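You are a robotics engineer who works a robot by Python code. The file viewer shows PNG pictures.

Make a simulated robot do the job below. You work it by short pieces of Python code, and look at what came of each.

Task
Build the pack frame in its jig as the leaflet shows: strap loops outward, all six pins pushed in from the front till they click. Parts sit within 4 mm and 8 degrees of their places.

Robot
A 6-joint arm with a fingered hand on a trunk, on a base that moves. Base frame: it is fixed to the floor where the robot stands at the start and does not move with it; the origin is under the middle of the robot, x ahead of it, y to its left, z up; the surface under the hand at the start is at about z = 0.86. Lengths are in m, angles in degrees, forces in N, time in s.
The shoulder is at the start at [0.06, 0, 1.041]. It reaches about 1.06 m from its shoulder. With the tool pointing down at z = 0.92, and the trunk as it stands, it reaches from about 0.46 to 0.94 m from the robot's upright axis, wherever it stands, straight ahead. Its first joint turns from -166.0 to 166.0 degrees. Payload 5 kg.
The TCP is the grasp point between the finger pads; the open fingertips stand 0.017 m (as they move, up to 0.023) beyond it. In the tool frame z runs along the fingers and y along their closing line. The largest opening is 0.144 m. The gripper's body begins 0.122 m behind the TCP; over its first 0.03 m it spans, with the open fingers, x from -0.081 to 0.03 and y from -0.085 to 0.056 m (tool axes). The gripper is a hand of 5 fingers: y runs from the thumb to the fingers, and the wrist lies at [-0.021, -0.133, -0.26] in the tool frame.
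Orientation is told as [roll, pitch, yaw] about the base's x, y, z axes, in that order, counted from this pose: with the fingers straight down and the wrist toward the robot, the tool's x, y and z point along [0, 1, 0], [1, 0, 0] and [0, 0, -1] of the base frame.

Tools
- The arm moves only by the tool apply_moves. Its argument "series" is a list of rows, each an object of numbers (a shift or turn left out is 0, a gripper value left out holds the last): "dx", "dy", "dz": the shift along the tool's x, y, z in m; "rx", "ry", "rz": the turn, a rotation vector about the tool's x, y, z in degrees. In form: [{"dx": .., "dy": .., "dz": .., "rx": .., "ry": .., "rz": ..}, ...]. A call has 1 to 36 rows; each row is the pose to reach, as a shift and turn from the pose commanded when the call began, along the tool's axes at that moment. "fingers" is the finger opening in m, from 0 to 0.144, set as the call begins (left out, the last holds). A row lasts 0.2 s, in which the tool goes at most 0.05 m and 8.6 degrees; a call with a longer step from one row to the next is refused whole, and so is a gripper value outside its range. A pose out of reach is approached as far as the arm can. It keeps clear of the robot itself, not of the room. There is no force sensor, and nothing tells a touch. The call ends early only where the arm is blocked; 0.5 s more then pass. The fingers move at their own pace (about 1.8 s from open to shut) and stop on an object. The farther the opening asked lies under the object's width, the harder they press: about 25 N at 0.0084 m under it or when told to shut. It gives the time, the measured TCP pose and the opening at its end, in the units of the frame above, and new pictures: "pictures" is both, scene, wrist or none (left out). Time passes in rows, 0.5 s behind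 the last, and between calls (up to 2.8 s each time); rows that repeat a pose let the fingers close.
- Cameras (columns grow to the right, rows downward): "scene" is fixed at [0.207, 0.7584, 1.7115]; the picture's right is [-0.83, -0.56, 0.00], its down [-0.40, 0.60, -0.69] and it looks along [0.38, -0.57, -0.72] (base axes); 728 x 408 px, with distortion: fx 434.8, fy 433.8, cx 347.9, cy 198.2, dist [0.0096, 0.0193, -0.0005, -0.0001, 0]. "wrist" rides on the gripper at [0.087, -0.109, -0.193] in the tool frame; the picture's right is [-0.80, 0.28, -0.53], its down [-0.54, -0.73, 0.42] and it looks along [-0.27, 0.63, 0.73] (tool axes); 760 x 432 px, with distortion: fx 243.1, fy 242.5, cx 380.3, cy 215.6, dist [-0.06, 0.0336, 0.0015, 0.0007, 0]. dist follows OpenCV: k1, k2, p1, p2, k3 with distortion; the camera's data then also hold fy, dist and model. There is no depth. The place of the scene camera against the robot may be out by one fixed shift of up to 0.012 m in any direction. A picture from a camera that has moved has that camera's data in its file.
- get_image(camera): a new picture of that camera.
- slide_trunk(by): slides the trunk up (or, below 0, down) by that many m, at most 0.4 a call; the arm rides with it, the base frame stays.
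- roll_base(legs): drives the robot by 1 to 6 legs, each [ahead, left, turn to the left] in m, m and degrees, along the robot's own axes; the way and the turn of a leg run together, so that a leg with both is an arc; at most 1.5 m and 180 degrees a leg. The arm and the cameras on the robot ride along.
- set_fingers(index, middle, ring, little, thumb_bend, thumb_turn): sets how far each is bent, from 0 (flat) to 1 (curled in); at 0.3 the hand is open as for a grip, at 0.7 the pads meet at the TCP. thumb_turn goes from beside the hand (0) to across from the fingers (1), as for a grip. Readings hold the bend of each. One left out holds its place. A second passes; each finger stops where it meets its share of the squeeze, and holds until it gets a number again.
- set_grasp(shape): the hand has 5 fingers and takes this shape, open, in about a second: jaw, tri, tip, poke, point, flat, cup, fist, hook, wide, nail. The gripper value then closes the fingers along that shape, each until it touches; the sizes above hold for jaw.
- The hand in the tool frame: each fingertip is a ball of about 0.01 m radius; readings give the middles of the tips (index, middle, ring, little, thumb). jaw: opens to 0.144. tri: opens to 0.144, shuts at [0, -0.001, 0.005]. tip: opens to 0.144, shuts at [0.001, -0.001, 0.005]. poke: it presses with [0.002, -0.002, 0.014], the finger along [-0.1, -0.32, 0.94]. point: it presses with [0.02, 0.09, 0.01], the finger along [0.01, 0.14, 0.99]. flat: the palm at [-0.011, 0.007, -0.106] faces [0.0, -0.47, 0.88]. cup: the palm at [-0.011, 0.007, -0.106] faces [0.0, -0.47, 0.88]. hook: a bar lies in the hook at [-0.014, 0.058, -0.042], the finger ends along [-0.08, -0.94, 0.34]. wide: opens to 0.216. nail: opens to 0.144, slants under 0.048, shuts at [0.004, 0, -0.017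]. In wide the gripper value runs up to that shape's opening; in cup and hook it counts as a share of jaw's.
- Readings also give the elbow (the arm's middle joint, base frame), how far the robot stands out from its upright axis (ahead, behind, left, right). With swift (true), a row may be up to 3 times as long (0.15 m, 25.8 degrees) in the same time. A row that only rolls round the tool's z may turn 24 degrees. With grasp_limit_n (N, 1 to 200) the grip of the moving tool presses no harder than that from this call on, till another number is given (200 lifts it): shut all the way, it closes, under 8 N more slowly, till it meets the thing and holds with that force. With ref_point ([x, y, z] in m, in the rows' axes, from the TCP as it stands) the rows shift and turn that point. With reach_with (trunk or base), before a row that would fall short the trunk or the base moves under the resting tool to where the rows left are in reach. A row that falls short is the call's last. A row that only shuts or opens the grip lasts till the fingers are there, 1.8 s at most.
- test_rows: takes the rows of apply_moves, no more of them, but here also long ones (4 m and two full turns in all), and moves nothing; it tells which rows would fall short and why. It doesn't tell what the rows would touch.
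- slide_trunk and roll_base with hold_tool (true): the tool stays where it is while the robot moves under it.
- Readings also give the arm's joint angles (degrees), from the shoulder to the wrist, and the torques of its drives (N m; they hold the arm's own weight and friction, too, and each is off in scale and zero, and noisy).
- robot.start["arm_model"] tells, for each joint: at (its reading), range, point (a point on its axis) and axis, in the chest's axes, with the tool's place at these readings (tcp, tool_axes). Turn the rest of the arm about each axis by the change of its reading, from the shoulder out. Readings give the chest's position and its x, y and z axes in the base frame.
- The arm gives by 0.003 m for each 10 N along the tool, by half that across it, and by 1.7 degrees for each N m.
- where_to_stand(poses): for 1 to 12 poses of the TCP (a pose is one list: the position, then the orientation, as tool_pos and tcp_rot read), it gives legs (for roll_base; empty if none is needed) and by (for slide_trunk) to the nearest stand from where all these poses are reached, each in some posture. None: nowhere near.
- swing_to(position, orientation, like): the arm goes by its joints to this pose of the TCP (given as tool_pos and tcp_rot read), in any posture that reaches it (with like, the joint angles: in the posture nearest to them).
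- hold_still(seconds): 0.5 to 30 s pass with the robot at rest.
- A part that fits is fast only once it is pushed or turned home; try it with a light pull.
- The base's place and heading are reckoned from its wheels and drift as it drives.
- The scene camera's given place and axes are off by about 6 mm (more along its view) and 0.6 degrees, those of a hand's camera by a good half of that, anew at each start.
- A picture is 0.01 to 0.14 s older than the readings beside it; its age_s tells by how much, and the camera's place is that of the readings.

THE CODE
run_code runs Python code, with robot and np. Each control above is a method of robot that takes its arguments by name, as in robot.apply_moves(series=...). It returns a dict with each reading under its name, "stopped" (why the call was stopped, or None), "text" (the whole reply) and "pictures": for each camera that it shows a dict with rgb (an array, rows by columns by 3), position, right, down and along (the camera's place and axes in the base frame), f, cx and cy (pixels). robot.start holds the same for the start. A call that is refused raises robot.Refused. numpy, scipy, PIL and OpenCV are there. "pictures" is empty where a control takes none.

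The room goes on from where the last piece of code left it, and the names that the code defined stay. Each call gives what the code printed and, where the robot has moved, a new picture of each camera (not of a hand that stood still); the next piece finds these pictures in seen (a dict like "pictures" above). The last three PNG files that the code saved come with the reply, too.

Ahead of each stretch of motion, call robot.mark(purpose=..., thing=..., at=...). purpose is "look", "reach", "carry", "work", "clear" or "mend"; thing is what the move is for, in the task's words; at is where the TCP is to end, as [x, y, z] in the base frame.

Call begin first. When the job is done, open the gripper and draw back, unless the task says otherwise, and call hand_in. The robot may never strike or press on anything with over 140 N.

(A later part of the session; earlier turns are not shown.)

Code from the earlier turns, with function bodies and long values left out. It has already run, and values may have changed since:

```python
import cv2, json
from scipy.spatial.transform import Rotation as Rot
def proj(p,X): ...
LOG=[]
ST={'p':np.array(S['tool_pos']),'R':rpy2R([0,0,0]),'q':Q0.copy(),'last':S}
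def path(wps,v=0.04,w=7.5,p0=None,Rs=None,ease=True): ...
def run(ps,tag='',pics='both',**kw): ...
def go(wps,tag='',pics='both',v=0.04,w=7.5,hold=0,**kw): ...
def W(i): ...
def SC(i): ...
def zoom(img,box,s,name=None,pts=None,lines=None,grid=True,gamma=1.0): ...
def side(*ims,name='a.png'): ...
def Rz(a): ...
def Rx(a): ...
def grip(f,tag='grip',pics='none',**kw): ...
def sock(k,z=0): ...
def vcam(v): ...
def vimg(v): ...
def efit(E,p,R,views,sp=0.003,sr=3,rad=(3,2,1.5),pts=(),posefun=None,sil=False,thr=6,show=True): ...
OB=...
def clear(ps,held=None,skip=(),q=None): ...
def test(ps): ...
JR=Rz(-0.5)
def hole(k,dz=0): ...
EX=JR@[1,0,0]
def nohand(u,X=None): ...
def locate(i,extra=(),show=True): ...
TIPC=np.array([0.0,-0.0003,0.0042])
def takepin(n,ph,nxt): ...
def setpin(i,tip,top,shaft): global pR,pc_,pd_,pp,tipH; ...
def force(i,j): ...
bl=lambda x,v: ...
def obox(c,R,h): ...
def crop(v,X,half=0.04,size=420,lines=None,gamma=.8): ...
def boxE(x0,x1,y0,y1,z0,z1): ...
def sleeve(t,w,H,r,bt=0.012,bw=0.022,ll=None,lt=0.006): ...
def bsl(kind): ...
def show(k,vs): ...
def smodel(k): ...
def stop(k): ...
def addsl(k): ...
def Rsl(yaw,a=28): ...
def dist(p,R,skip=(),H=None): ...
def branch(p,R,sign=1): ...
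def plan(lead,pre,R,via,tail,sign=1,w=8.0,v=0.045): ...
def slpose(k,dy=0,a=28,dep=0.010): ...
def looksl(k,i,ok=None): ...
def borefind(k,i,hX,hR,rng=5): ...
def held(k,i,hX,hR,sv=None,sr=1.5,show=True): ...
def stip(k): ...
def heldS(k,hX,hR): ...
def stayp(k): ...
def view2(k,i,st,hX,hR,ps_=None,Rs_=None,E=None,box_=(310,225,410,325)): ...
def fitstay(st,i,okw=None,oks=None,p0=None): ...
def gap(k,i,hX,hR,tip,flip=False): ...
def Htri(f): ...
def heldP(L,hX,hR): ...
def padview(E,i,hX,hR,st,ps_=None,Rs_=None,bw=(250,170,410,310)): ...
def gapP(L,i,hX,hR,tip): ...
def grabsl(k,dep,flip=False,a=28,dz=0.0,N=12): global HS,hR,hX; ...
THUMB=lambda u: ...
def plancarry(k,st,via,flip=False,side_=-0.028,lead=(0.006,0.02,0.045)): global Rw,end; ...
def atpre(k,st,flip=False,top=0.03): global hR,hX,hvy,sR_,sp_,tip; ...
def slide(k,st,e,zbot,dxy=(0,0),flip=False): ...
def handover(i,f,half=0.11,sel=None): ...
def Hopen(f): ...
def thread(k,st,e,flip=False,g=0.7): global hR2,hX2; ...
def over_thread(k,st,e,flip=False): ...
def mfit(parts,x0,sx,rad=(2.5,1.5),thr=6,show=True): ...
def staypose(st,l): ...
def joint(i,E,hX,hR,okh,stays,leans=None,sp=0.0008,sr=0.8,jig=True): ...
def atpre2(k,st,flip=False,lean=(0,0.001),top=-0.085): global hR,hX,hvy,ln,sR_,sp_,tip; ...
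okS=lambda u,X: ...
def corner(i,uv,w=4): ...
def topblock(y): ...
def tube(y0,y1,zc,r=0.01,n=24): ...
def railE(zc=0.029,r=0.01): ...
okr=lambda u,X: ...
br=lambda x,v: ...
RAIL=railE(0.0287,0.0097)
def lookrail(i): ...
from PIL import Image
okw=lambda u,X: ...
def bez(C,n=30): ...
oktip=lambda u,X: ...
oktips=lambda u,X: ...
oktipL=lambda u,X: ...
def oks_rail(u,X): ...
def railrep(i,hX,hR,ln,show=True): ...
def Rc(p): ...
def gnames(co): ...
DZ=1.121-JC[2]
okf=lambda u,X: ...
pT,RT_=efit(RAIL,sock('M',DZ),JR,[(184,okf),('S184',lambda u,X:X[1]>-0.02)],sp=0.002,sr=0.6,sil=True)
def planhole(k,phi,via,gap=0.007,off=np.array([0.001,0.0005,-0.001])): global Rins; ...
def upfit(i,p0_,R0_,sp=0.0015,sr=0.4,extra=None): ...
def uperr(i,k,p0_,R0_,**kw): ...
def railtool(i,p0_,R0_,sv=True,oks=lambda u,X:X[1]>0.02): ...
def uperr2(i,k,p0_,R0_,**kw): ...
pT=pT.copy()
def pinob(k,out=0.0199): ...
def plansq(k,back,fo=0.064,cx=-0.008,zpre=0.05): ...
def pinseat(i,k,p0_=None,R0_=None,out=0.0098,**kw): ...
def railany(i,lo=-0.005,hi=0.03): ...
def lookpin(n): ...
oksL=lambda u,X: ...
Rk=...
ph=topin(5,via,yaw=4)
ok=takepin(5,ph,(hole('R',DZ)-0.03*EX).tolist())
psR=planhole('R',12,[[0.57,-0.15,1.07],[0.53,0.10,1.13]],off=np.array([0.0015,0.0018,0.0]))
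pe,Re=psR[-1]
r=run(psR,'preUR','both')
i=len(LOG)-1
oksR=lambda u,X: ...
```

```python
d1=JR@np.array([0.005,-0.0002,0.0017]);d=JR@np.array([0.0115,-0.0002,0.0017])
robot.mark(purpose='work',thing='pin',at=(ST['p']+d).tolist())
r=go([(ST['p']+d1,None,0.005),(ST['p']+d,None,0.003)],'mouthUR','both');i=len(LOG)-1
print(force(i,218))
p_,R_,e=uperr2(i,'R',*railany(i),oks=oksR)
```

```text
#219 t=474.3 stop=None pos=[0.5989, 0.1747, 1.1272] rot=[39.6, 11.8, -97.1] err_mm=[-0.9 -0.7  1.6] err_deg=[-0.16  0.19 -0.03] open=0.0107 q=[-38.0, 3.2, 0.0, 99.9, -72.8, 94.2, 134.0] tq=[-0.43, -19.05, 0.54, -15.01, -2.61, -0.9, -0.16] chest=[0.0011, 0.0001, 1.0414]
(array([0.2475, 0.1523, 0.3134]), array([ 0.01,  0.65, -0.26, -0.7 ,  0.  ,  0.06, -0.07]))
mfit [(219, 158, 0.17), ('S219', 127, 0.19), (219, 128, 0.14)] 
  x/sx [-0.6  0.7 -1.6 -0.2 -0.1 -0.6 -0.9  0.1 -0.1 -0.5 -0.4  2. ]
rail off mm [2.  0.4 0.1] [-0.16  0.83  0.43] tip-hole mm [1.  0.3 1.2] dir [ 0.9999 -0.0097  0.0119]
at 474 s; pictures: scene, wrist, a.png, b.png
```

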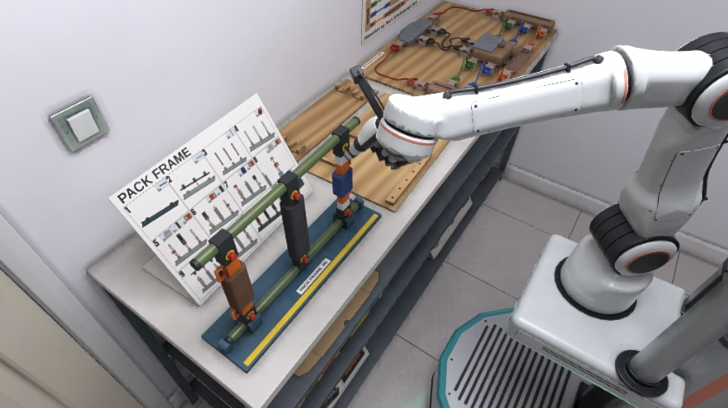

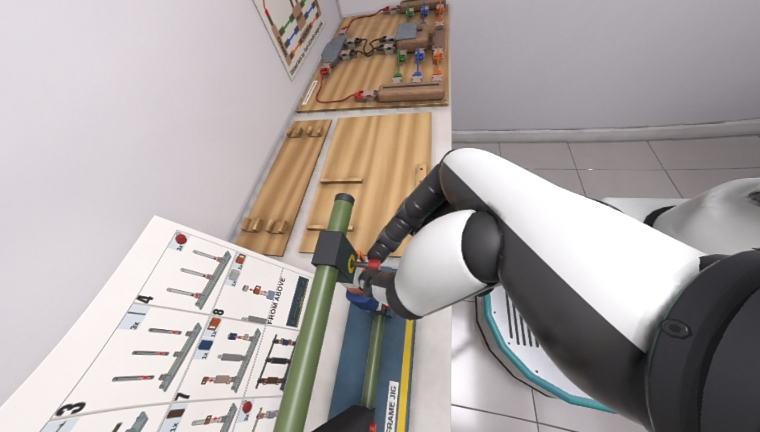

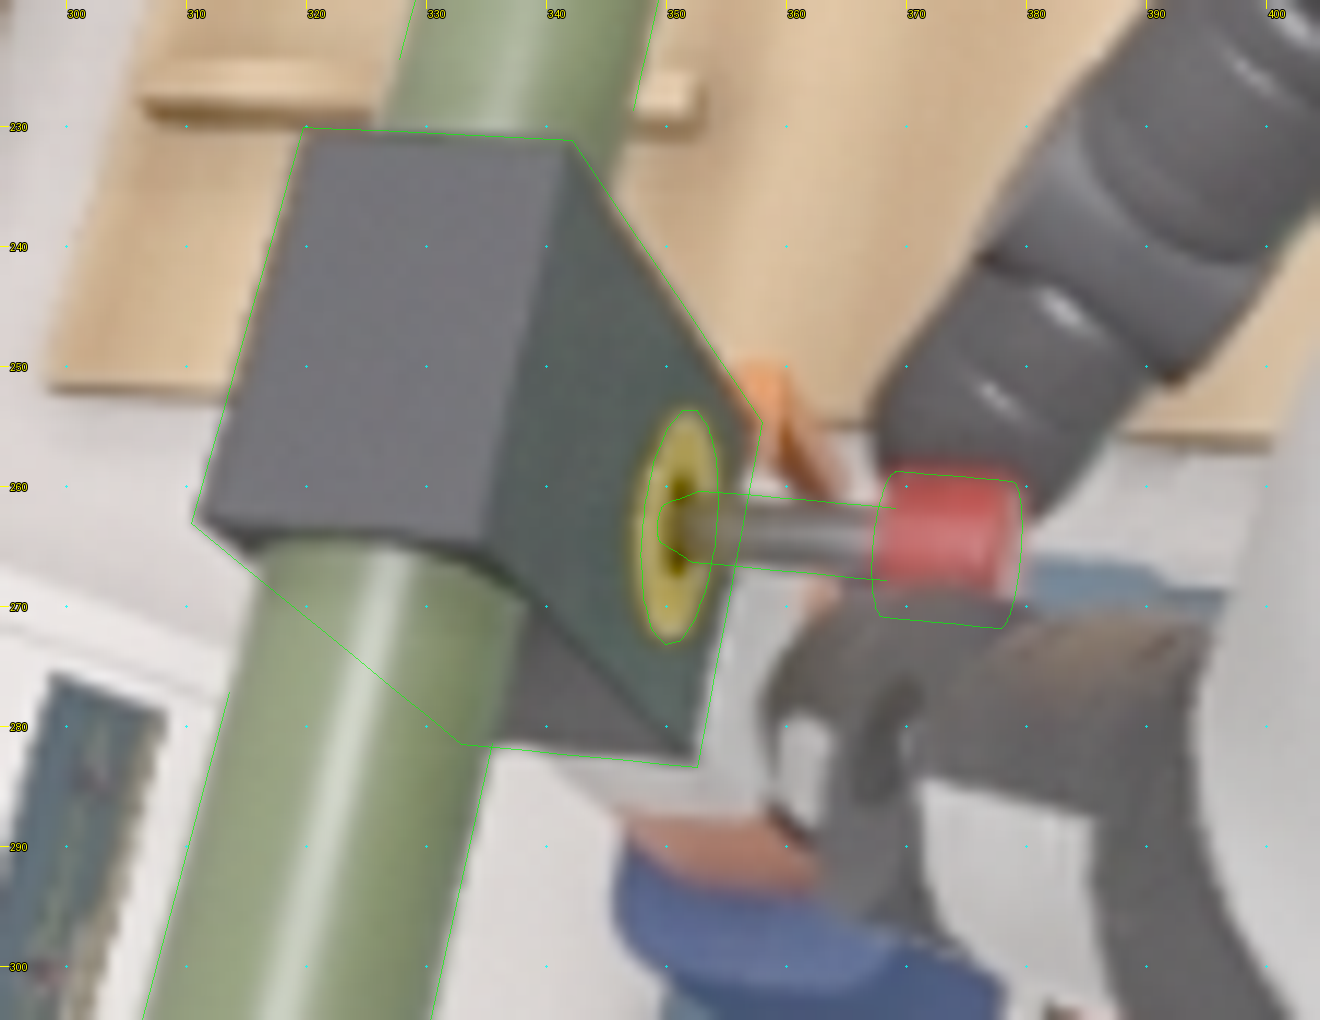

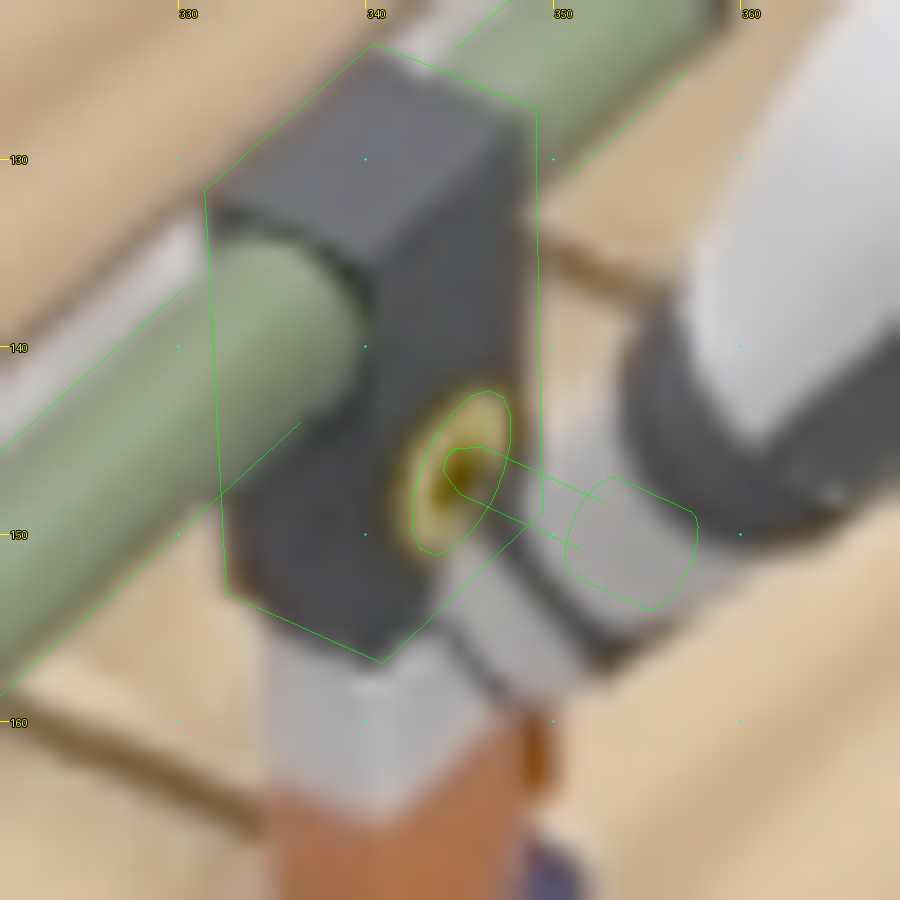

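```python
d1=JR@np.array([0.0015,-0.0002,-0.0010]);d=JR@np.array([0.0215,-0.0003,-0.0006])
robot.mark(purpose='work',thing='pin',at=(ST['p']+d).tolist())
r=go([(ST['p']+d1,None,0.0015),(ST['p']+d,None,0.003)],'inUR','both');i=len(LOG)-1
print(force(i,218),r['fingertips'][0],r['fingertips'][4])
p0_,R0_=railany(i)
p_,R_,e=uperr2(i,'R',p0_-0.0025*EX,Rz(0.9)@R0_,oks=oksR)
```

```text
#220 t=476.4 stop=None pos=[0.6188, 0.1736, 1.125] rot=[39.6, 11.8, -97.1] err_mm=[-2.5 -1.3  0. ] err_deg=[-0.16  0.19 -0.03] open=0.0096 q=[-36.4, 5.7, 0.0, 97.0, -72.4, 93.1, 133.0] tq=[-0.25, -19.53, 0.73, -16.37, -3.17, -1.34, -0.14] chest=[0.0009, 0.0001, 1.0414]
(array([1.9852, 0.2736, 1.9634]), array([ 0.06,  0.34, -0.45, -0.52,  0.02,  0.03,  0.02])) [0.0005, 0.0134, 0.0048] [0.0014, -0.0144, 0.0048]
mfit [(220, 143, 0.13), ('S220', 123, 0.2), (220, 134, 0.11)] 
  x/sx [ 0.   0.8 -0.8 -0.4  0.2 -0.1 -0.3 -0.7  0.1 -0.  -0.2 -0.1]
rail off mm [13.4 -0.   0.1] [-0.16  3.94  0.95] tip-hole mm [8.5 0.2 0.4] dir [ 0.9978 -0.0179  0.0643]
at 476 s; pictures: scene, wrist, a.png, b.png
```

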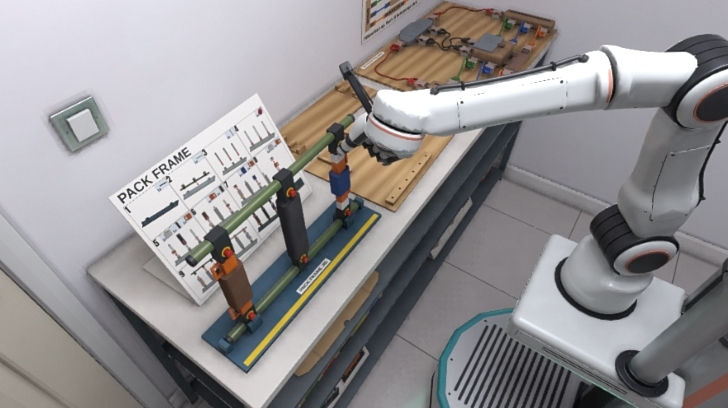

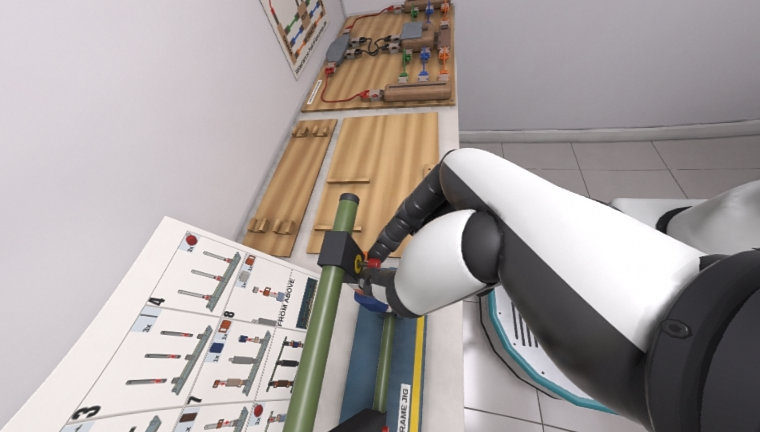

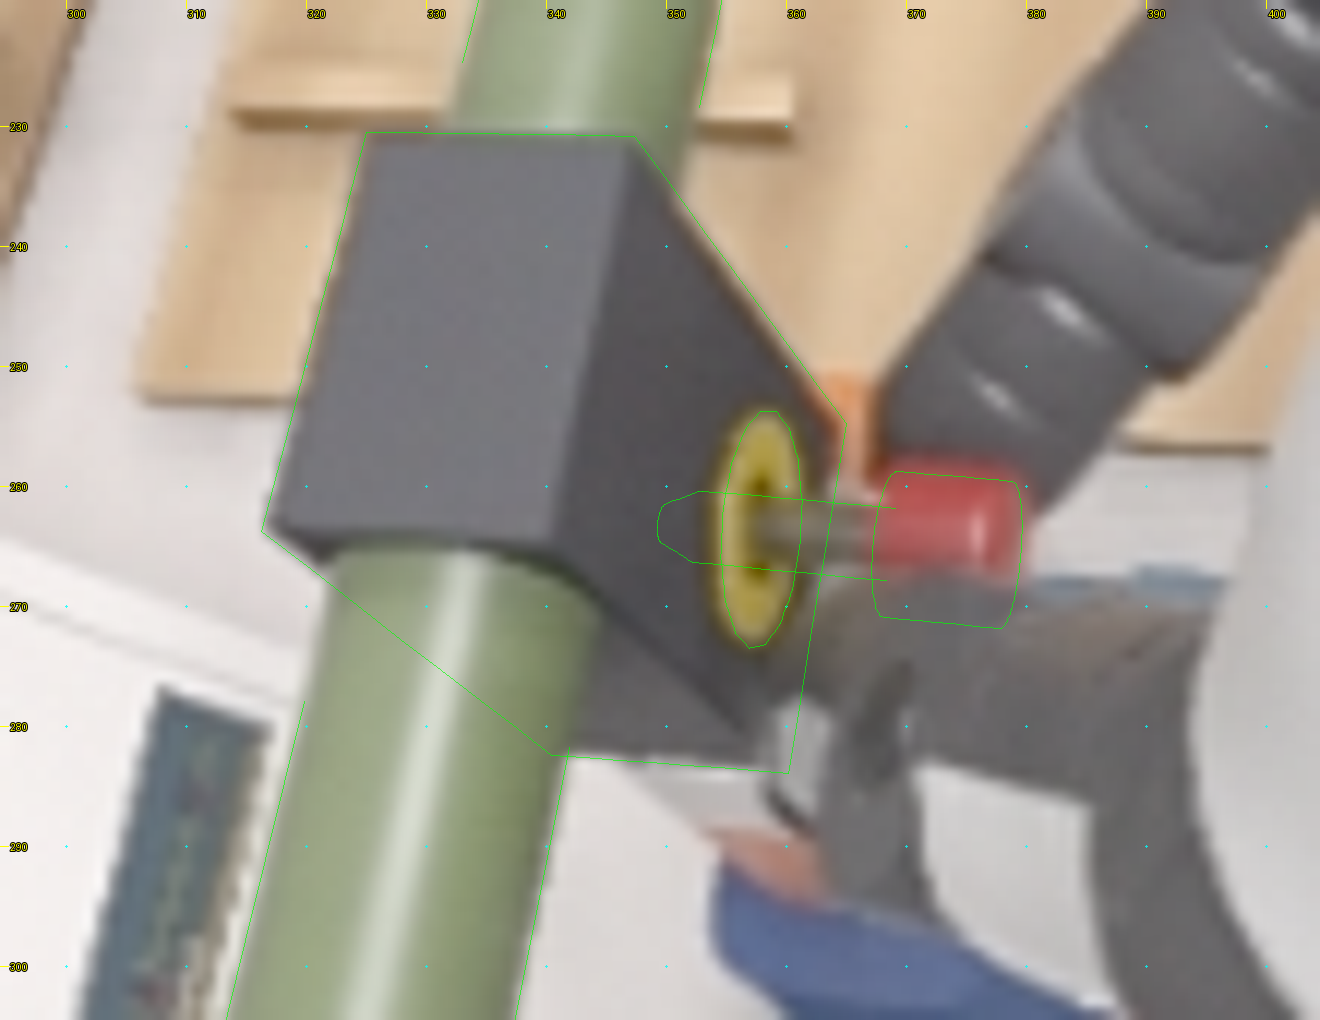

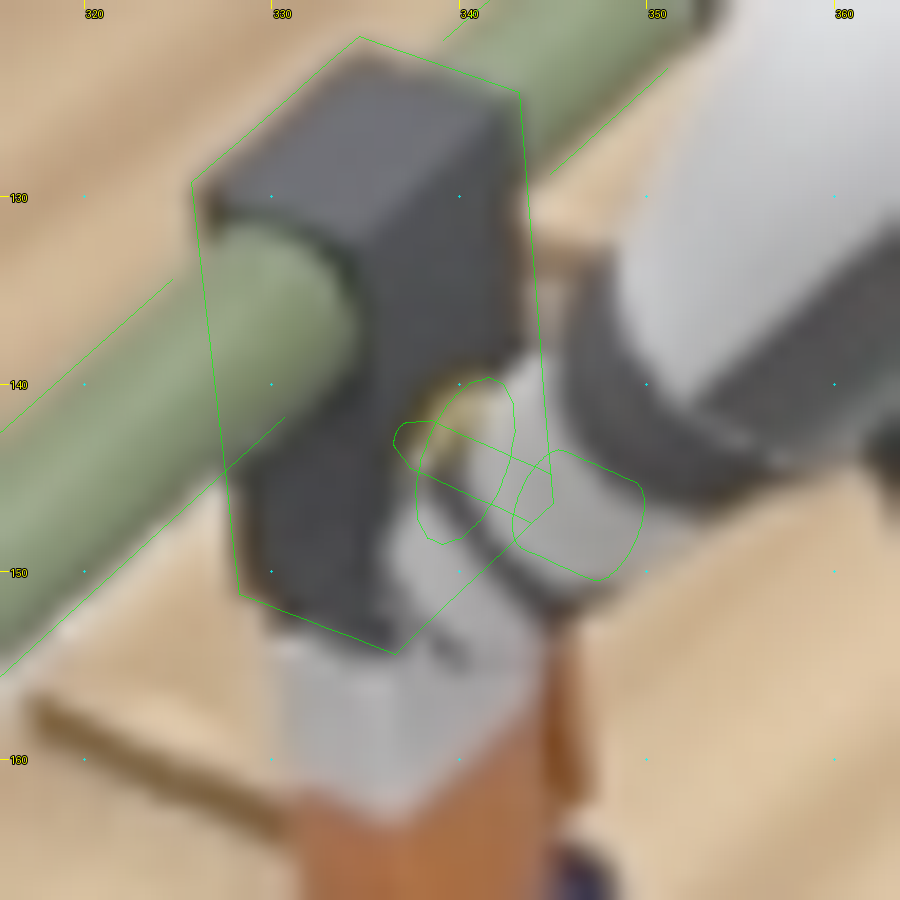

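```python
pin_in=ST['p'].copy();Rin=ST['R'].copy()
robot.mark(purpose='clear',thing='pin',at=(pin_in-0.040*EX).tolist())
r=run([(pin_in-0.002*EX,Rin)]*2+[(pin_in-d_*EX+[0,0,-0.0005],Rin) for d_ in(0.006,0.011,0.017,0.025,0.034,0.040)],'behindUR','both',fingers=0.022);i=len(LOG)-1
print(r['fingertips'][0],r['fingertips'][4])
p_,R_,e=pinseat(i,'R',out=0.0211,oks=oksR)
```

```text
#221 t=478.4 stop=None pos=[0.58, 0.1742, 1.1253] rot=[39.8, 11.9, -97.0] err_mm=[-1.3 -1.   0.8] err_deg=[-0.09 -0.01  0.03] open=0.021 q=[-39.5, 0.8, 0.0, 102.8, -73.1, 94.9, 135.2] tq=[0.23, -17.53, 0.7, -15.78, -2.44, -0.63, -0.27] chest=[0.0011, 0.0001, 1.0414]
[0.0014, 0.0213, 0.0062] [0.0006, -0.0229, 0.0048]
mfit [(221, 179, 0.17), ('S221', 125, 0.18), (221, 124, 0.15)] 
  x/sx [-0.1  0.3 -0.8 -0.5  0.1 -0.2 -0.2  0.2 -0.1 -0.2 -0.8  0.7]
rail off mm [-0.9  0.5  0.1] [-0.14 -0.35  0.19] tips mid - hole mm [-37.9   1.5  -0.2]
at 478 s; pictures: scene, wrist, a.png
```

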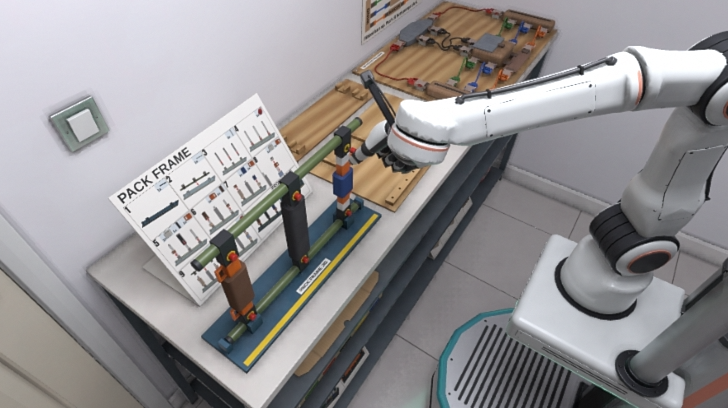

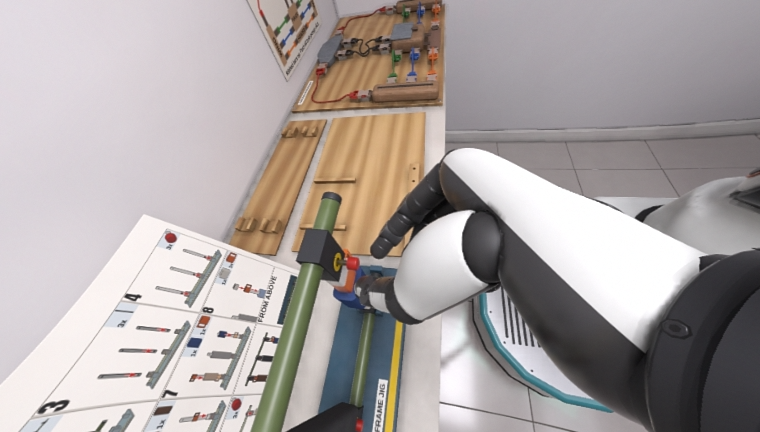

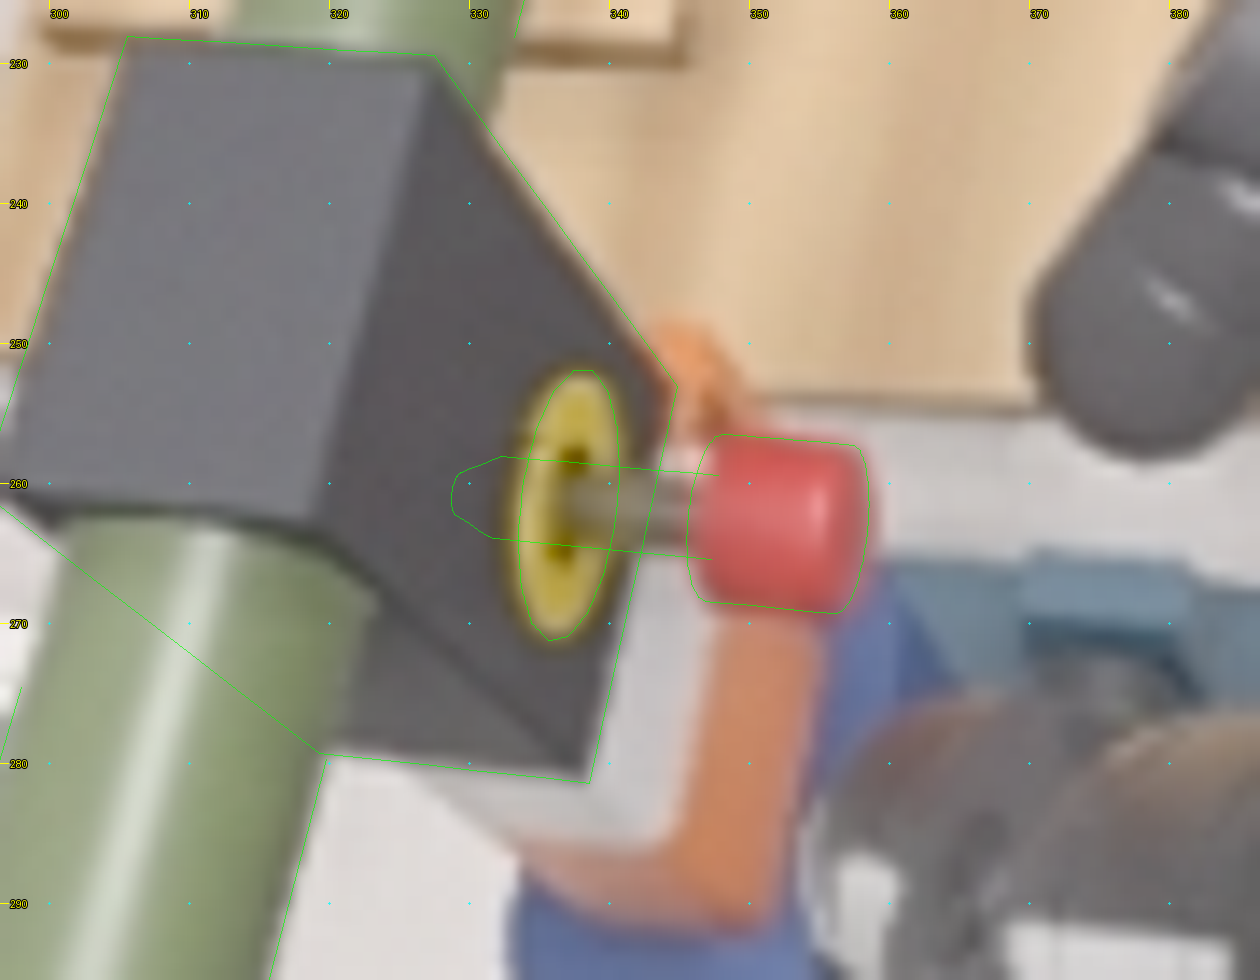

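```python
p0=ST['p'].copy();R0c=ST['R'].copy()
d=JR@np.array([0.0415,-0.0016,0.0008])
robot.mark(purpose='work',thing='pin',at=(p0+d).tolist())
r=grip(0.0,'closeUR',grasp_limit_n=12)
r=go([(p0+JR@[0.008,-0.0015,0.0002],None,0.007),(p0+JR@[0.021,-0.0016,0.0005],None,0.007),(p0+d,None,0.004)],'pushUR','both');i=len(LOG)-1
print(force(i,218),r['fingertips'][0],r['fingertips'][4])
p0_,R0_=railany(i)
p_,R_,e=pinseat(i,'R',p0_-0.0025*EX,Rz(0.9)@R0_,oks=oksR)
```

```text
#222 t=479.7 stop=None pos=[0.58, 0.1739, 1.1251] rot=[39.7, 11.9, -97.0] err_mm=[-1.3 -1.3  0.6] err_deg=[-0.08  0.08  0.05] open=0.0 q=[-39.4, 0.8, 0.0, 102.8, -73.1, 94.9, 135.1] tq=[-0.34, -17.74, 0.74, -15.7, -2.52, -0.64, -0.29] chest=[0.0011, -0.0, 1.0414]
   tips [0.0024, 0.0081, 0.0055] [-0.0121, -0.0057, -0.0704] [-0.0001, -0.0084, 0.0045]
#223 t=482.1 stop=None pos=[0.6188, 0.1711, 1.1262] rot=[39.5, 11.7, -97.1] err_mm=[-4.  -2.2  0.9] err_deg=[-0.25  0.3  -0.01] open=0.0 q=[-36.1, 5.6, 0.0, 97.0, -72.2, 93.0, 132.7] tq=[1.76, -19.22, 0.44, -17.13, -3.9, -2.71, 0.14] chest=[-0.0004, 0.0013, 1.0405]
(array([ 9.6721, -0.1163,  0.2912]), array([-0.42,  1.47, -0.16, -0.53, -0.11,  0.14, -0.1 ])) [0.0015, 0.0087, 0.0069] [-0.0017, -0.0081, 0.0042]
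mfit [(223, 159, 0.13), ('S223', 121, 0.26), (223, 134, 0.11)] 
  x/sx [-0.8  0.2 -0.7  0.   0.2 -0.6 -1.2  0.1 -0.3 -0.3 -0.3  1.5]
rail off mm [17.1  0.4  0. ] [-0.18  5.23  1.22] tips mid - hole mm [-21.  -2.  -3.]
at 482 s; pictures: scene, wrist, a.png
```

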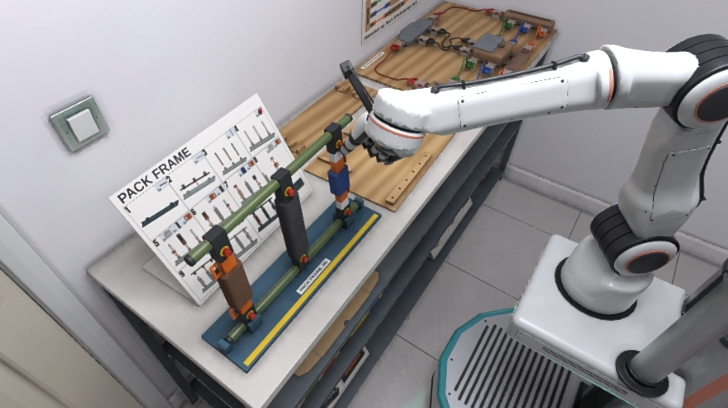

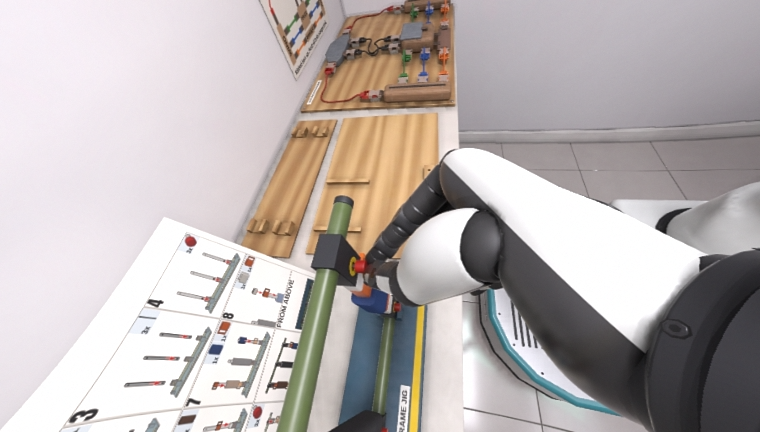

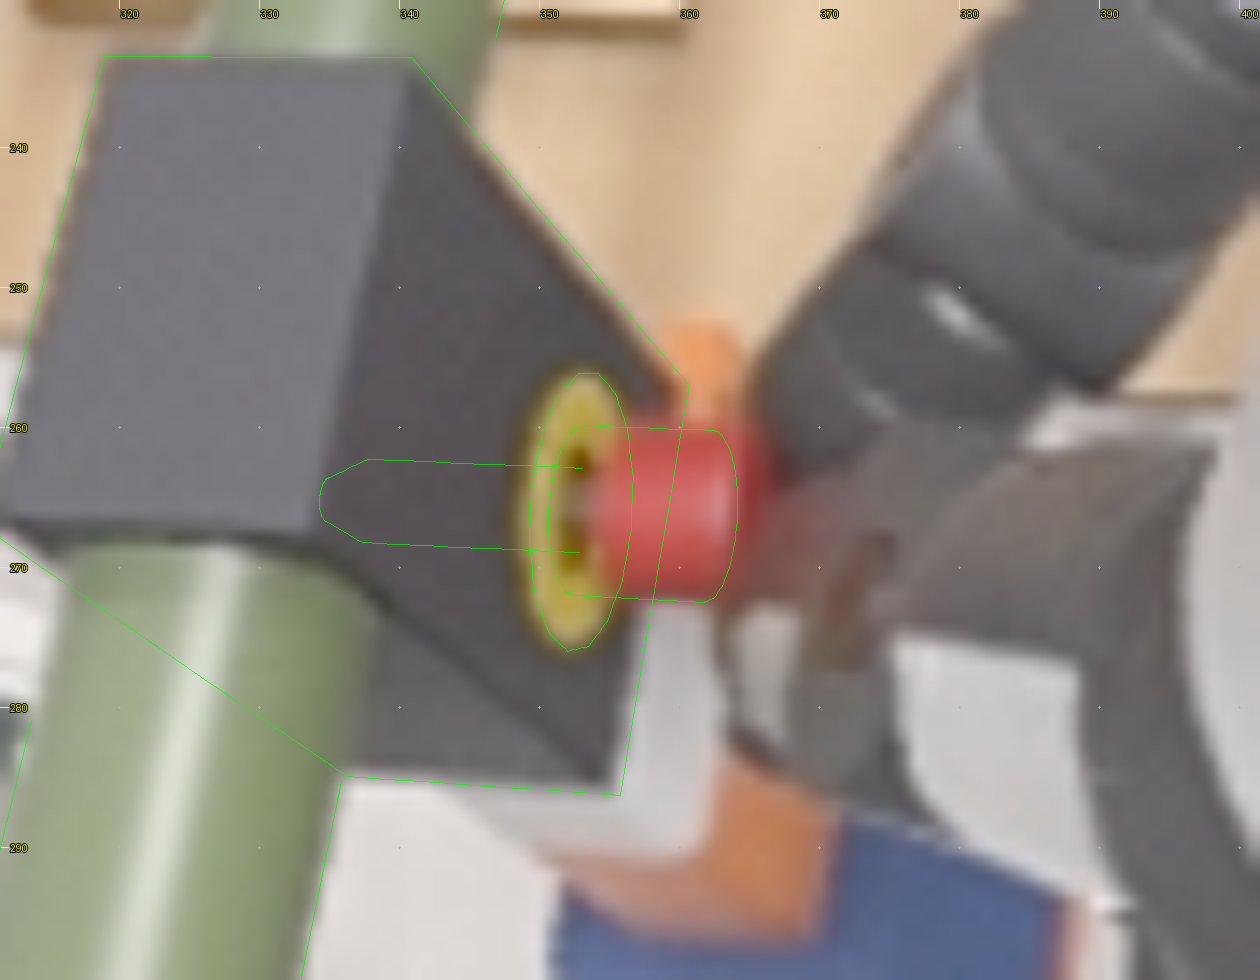

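```python
d=JR@np.array([0.004,0.001,0.0012])
robot.mark(purpose='work',thing='pin',at=(ST['p']+d).tolist())
r=go([(ST['p']+d,None,0.002)],'pushUR2','both');i=len(LOG)-1
print(force(i,218),r['fingertips'][0],r['fingertips'][4])
p0_,R0_=railany(i)
p_,R_,e=pinseat(i,'R',p0_-0.0025*EX,Rz(0.9)@R0_,oks=oksR)
```

```text
#224 t=483.4 stop=None pos=[0.6182, 0.1725, 1.1277] rot=[39.4, 11.8, -97.2] err_mm=[-8.6 -1.7  1.2] err_deg=[-0.14  0.39 -0.09] open=0.0 q=[-36.1, 6.0, 0.0, 96.5, -72.2, 93.3, 132.5] tq=[1.31, -19.08, 0.85, -19.26, -4.78, -4.03, 0.16] chest=[-0.0019, 0.0021, 1.0409]
(array([14.9142,  1.8439,  1.8935]), array([-0.16,  0.9 , -0.57, -0.57, -0.04,  0.09,  0.02])) [0.0024, 0.0092, 0.0068] [-0.0044, -0.0069, 0.0041]
mfit [(224, 144, 0.13), ('S224', 121, 0.3), (224, 128, 0.12)] 
  x/sx [ 1.1  0.9 -0.6 -0.7  0.6  0.4  1.   0.1  0.4  0.2  0.  -2.5]
rail off mm [15.9  0.4  0.2] [-0.14  4.04  0.55] tips mid - hole mm [-17.3  -1.9  -1.7]
at 483 s; pictures: scene, wrist, a.png
```

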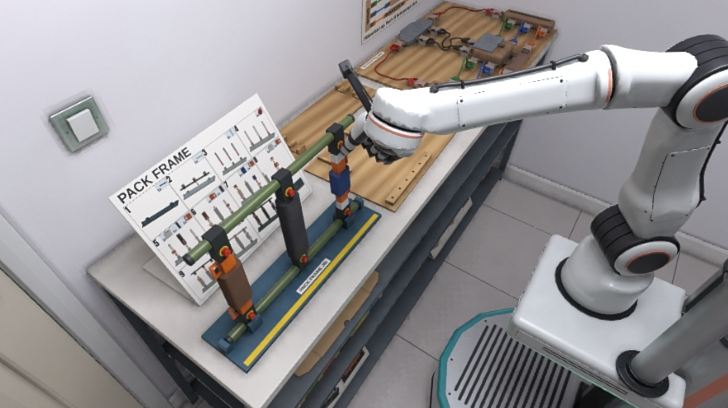

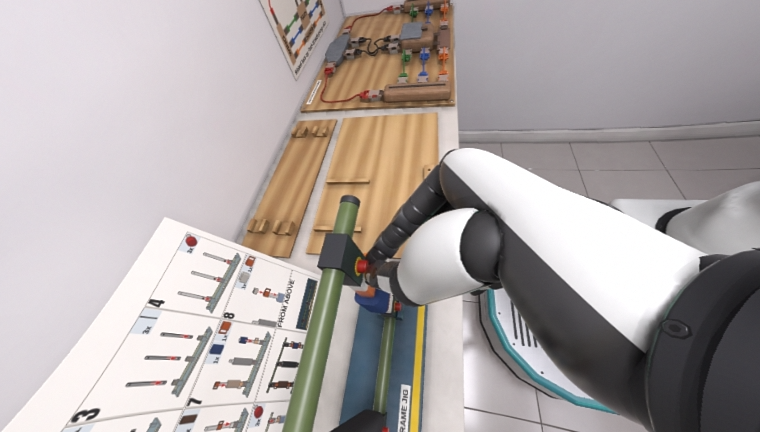

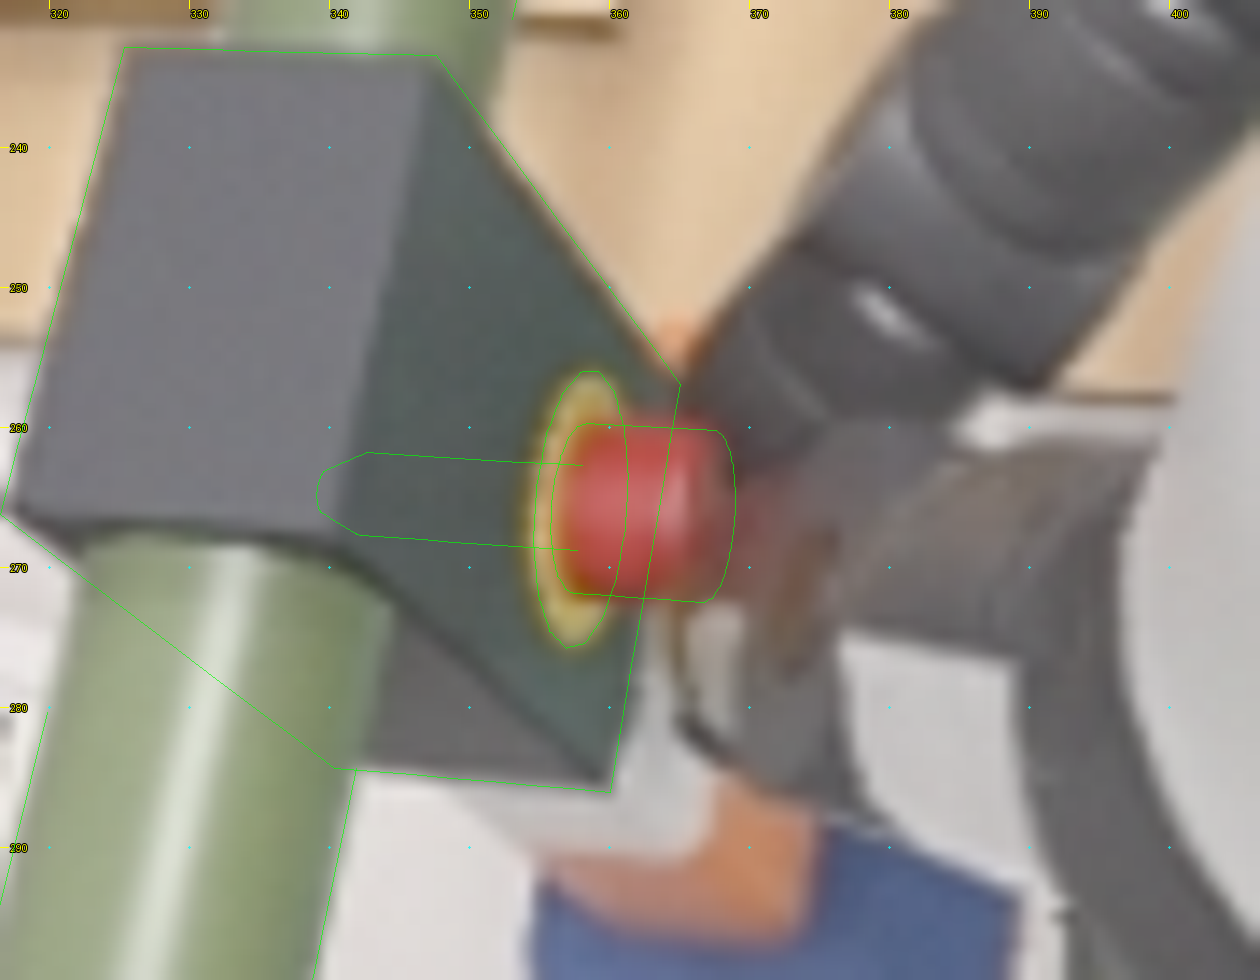

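```python
p0=ST['p'].copy();R0c=ST['R'].copy()
pend=p0-0.15*EX+[0,0.02,0.03]
ps1=[(p0-d_*EX,R0c) for d_ in(0.007,0.014,0.021,0.028,0.036,0.046,0.056)]
ps2=path([(pend,R0c,0.025)],p0=ps1[-1][0],Rs=R0c)
OB['upR']=pinob('R',0.0098)
HS=Hopen(0.10);clear(ps2);ok=test(ps1+ps2)
robot.mark(purpose='clear',thing='pack frame',at=pend.tolist())
r=run(ps1,'offUR','both');i=len(LOG)-1
if ok: r=run(ps2,'clear','both',fingers=0.10)
p_,R_,e=pinseat(i,'R',oks=oksR)
```

```text
rows 6 ikerr 0.0 qend [-51.  -9.   0. 109. -78. 109. 134.] maxstep 3.0 clear(d,row,sphere) {'topR': (0.057, 0, 5), 'railT': (0.043, 0, 1), 'upR': (0.059, 0, 6)}
every row is in reach
#225 t=485.3 stop=None pos=[0.5691, 0.1733, 1.1278] rot=[39.8, 11.7, -97.0] err_mm=[-1.7 -1.4  1.3] err_deg=[-0.29  0.01  0.03] open=0.0 q=[-40.2, -0.7, 0.0, 104.1, -73.4, 95.7, 135.2] tq=[0.35, -16.59, 0.71, -15.41, -2.41, -0.69, -0.25] chest=[-0.0008, 0.0006, 1.0401]
#226 t=487.2 stop=None pos=[0.4747, 0.1943, 1.1574] rot=[39.8, 11.7, -97.0] err_mm=[-2.1 -1.2  0.9] err_deg=[-0.29  0.01  0.03] open=0.1005 q=[-51.5, -9.4, 0.0, 108.9, -78.2, 110.0, 134.0] tq=[-0.14, -12.8, 0.67, -14.9, -2.4, -0.83, -0.3] chest=[-0.0011, 0.0006, 1.0401]
mfit [(225, 175, 0.12), ('S225', 126, 0.17), (225, 126, 0.13)] 
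  x/sx [ 0.3  0.8 -0.6  0.1 -0.3 -0.4 -0.2  0.3 -0.2 -0.2 -0.4  0.6]
rail off mm [-0.   0.5  0. ] [-0.14 -0.01  0.18] tips mid - hole mm [-50.2  -1.4   1.7]
at 487 s; pictures: scene, wrist, a.png
```

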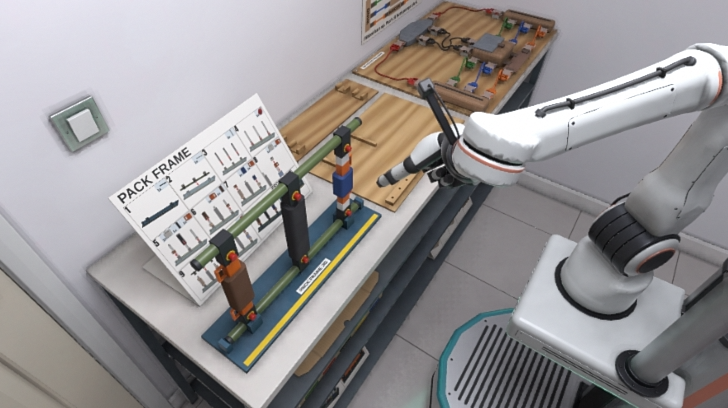

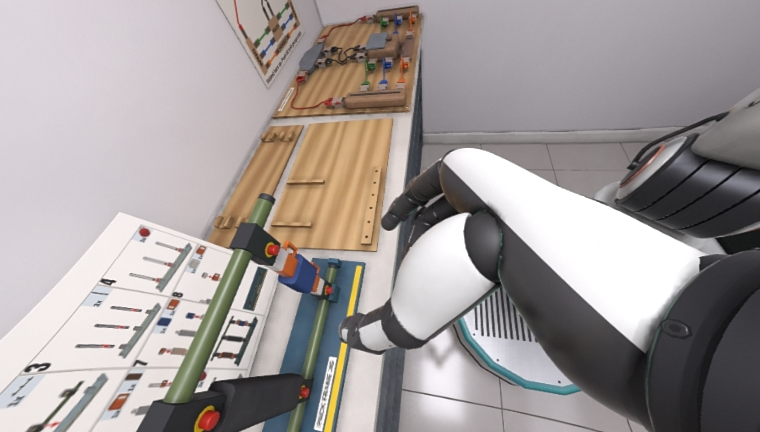

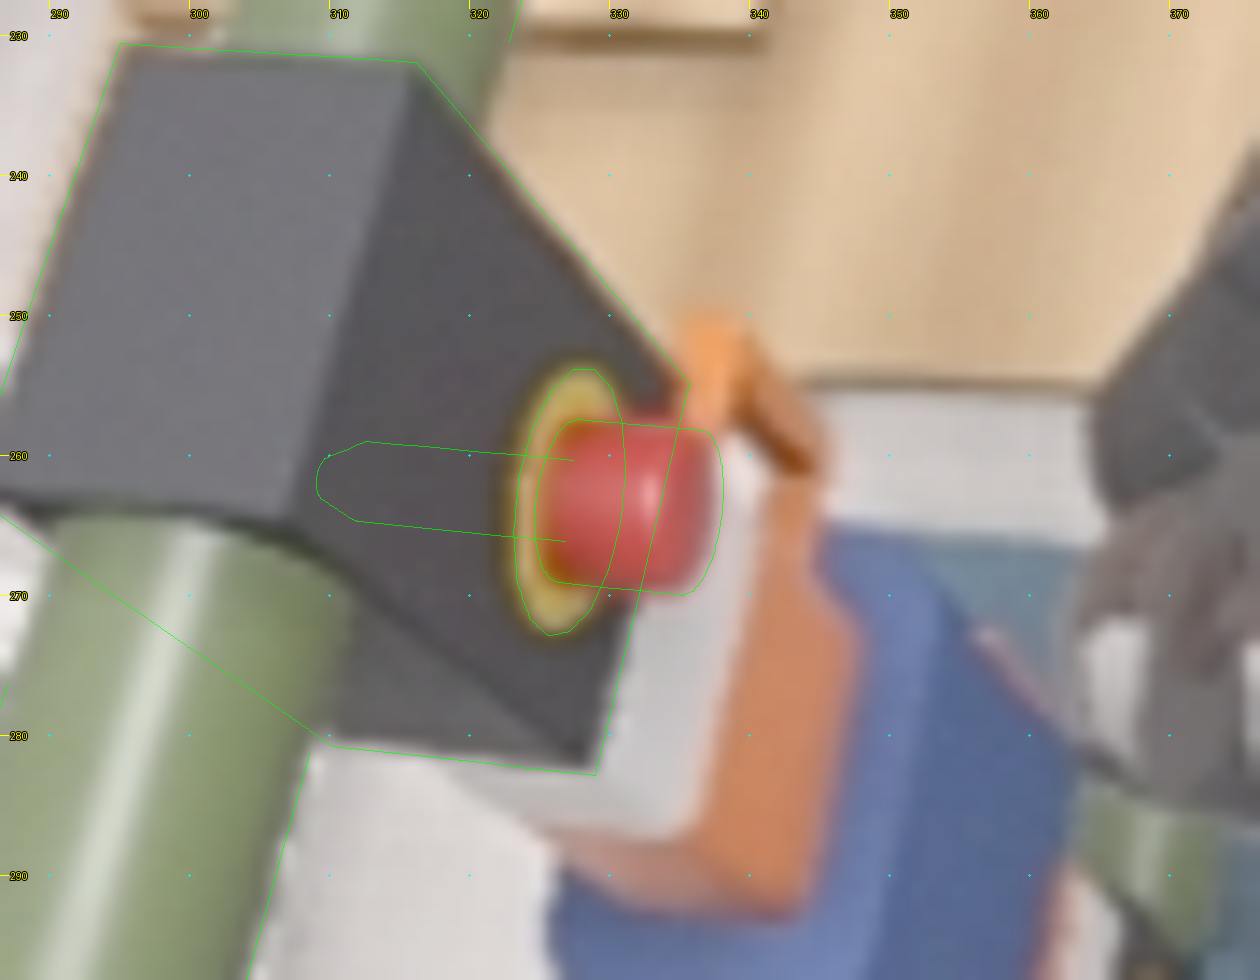

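```python
i=226
locate(i)
pF,RF=efit(RAIL,sock('M',DZ),JR,[(i,lambda u,X:nohand(u)),(f'S{i}',None)],sp=0.003,sr=1.5,sil=True)
print('top rail off mm',(JR.T@(pF-sock('M',DZ))*1e3).round(1),Rot.from_matrix(JR.T@RF).as_euler('xyz',degrees=True).round(2))
RB=JR@Rx(180)
pB,RB_=efit(RAIL,sock('M'),RB,[(i,lambda u,X:nohand(u) and X[2]>-0.012 and not(328<u[0] and u[1]>305)),(f'S{i}',lambda u,X:X[2]>-0.012)],sp=0.002,sr=1.0,sil=True)
print('lower rail off mm',(JR.T@(pB-sock('M'))*1e3).round(1),Rot.from_matrix(RB_@RB.T).as_euler('xyz',degrees=True).round(2))
zoom(SC(i)['rgb'],(100,85,400,385),4.5,'a.png',gamma=.8)
s0img=robot.start['pictures']['scene']['rgb']
side(Image.fromarray(s0img),Image.fromarray(SC(i)['rgb']),name='b.png')
# leaflet step 10 and the view from above, rectified from a close wrist picture
def leafview(v,y0,y1,s0,s1,res=0.00025):
    a=np.array([0.762,0,0.861]);u_=np.array([0.919,0,1.124])-a;u_/=np.linalg.norm(u_)
    Y,S=np.meshgrid(np.arange(y1,y0,-res),np.arange(s1,s0,-res));X=a+S[...,None]*u_+Y[...,None]*np.array([0,1,0])
    U=proj(vcam(v),X.reshape(-1,3)).reshape(*Y.shape,2).astype(np.float32)
    return Image.fromarray(cv2.remap(vimg(v),U[...,0],U[...,1],cv2.INTER_CUBIC))
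leafview(201,0.12,0.56,0.0,0.30).save('c.png')
```

```text
efit [(226, 126, 0.21)] d [ 0.4 -0.1  0.3] [-0.03 -0.09  0.09] sd [0.64 0.7  0.87] [0.12 0.11 0.1 ] []
efit [(226, 209, 0.2), ('S226', 193, 0.3)] d [-0.1  0.5  0.9] [-0.34 -0.05  0.1 ] sd [0.21 0.09 0.26] [0.11 0.37 0.08] []
top rail off mm [-0.1  0.5  0.9] [-0.34 -0.06  0.1 ]
efit [(226, 107, 0.15), ('S226', 123, 0.18)] d [-0.   0.4 -1.3] [-0.16  0.14 -0.04] sd [0.4  0.29 0.86] [0.35 0.39 0.16] []
lower rail off mm [-0.   0.4 -1.3] [-0.16  0.14 -0.04]
at 487 s; pictures: a.png, b.png, c.png
```

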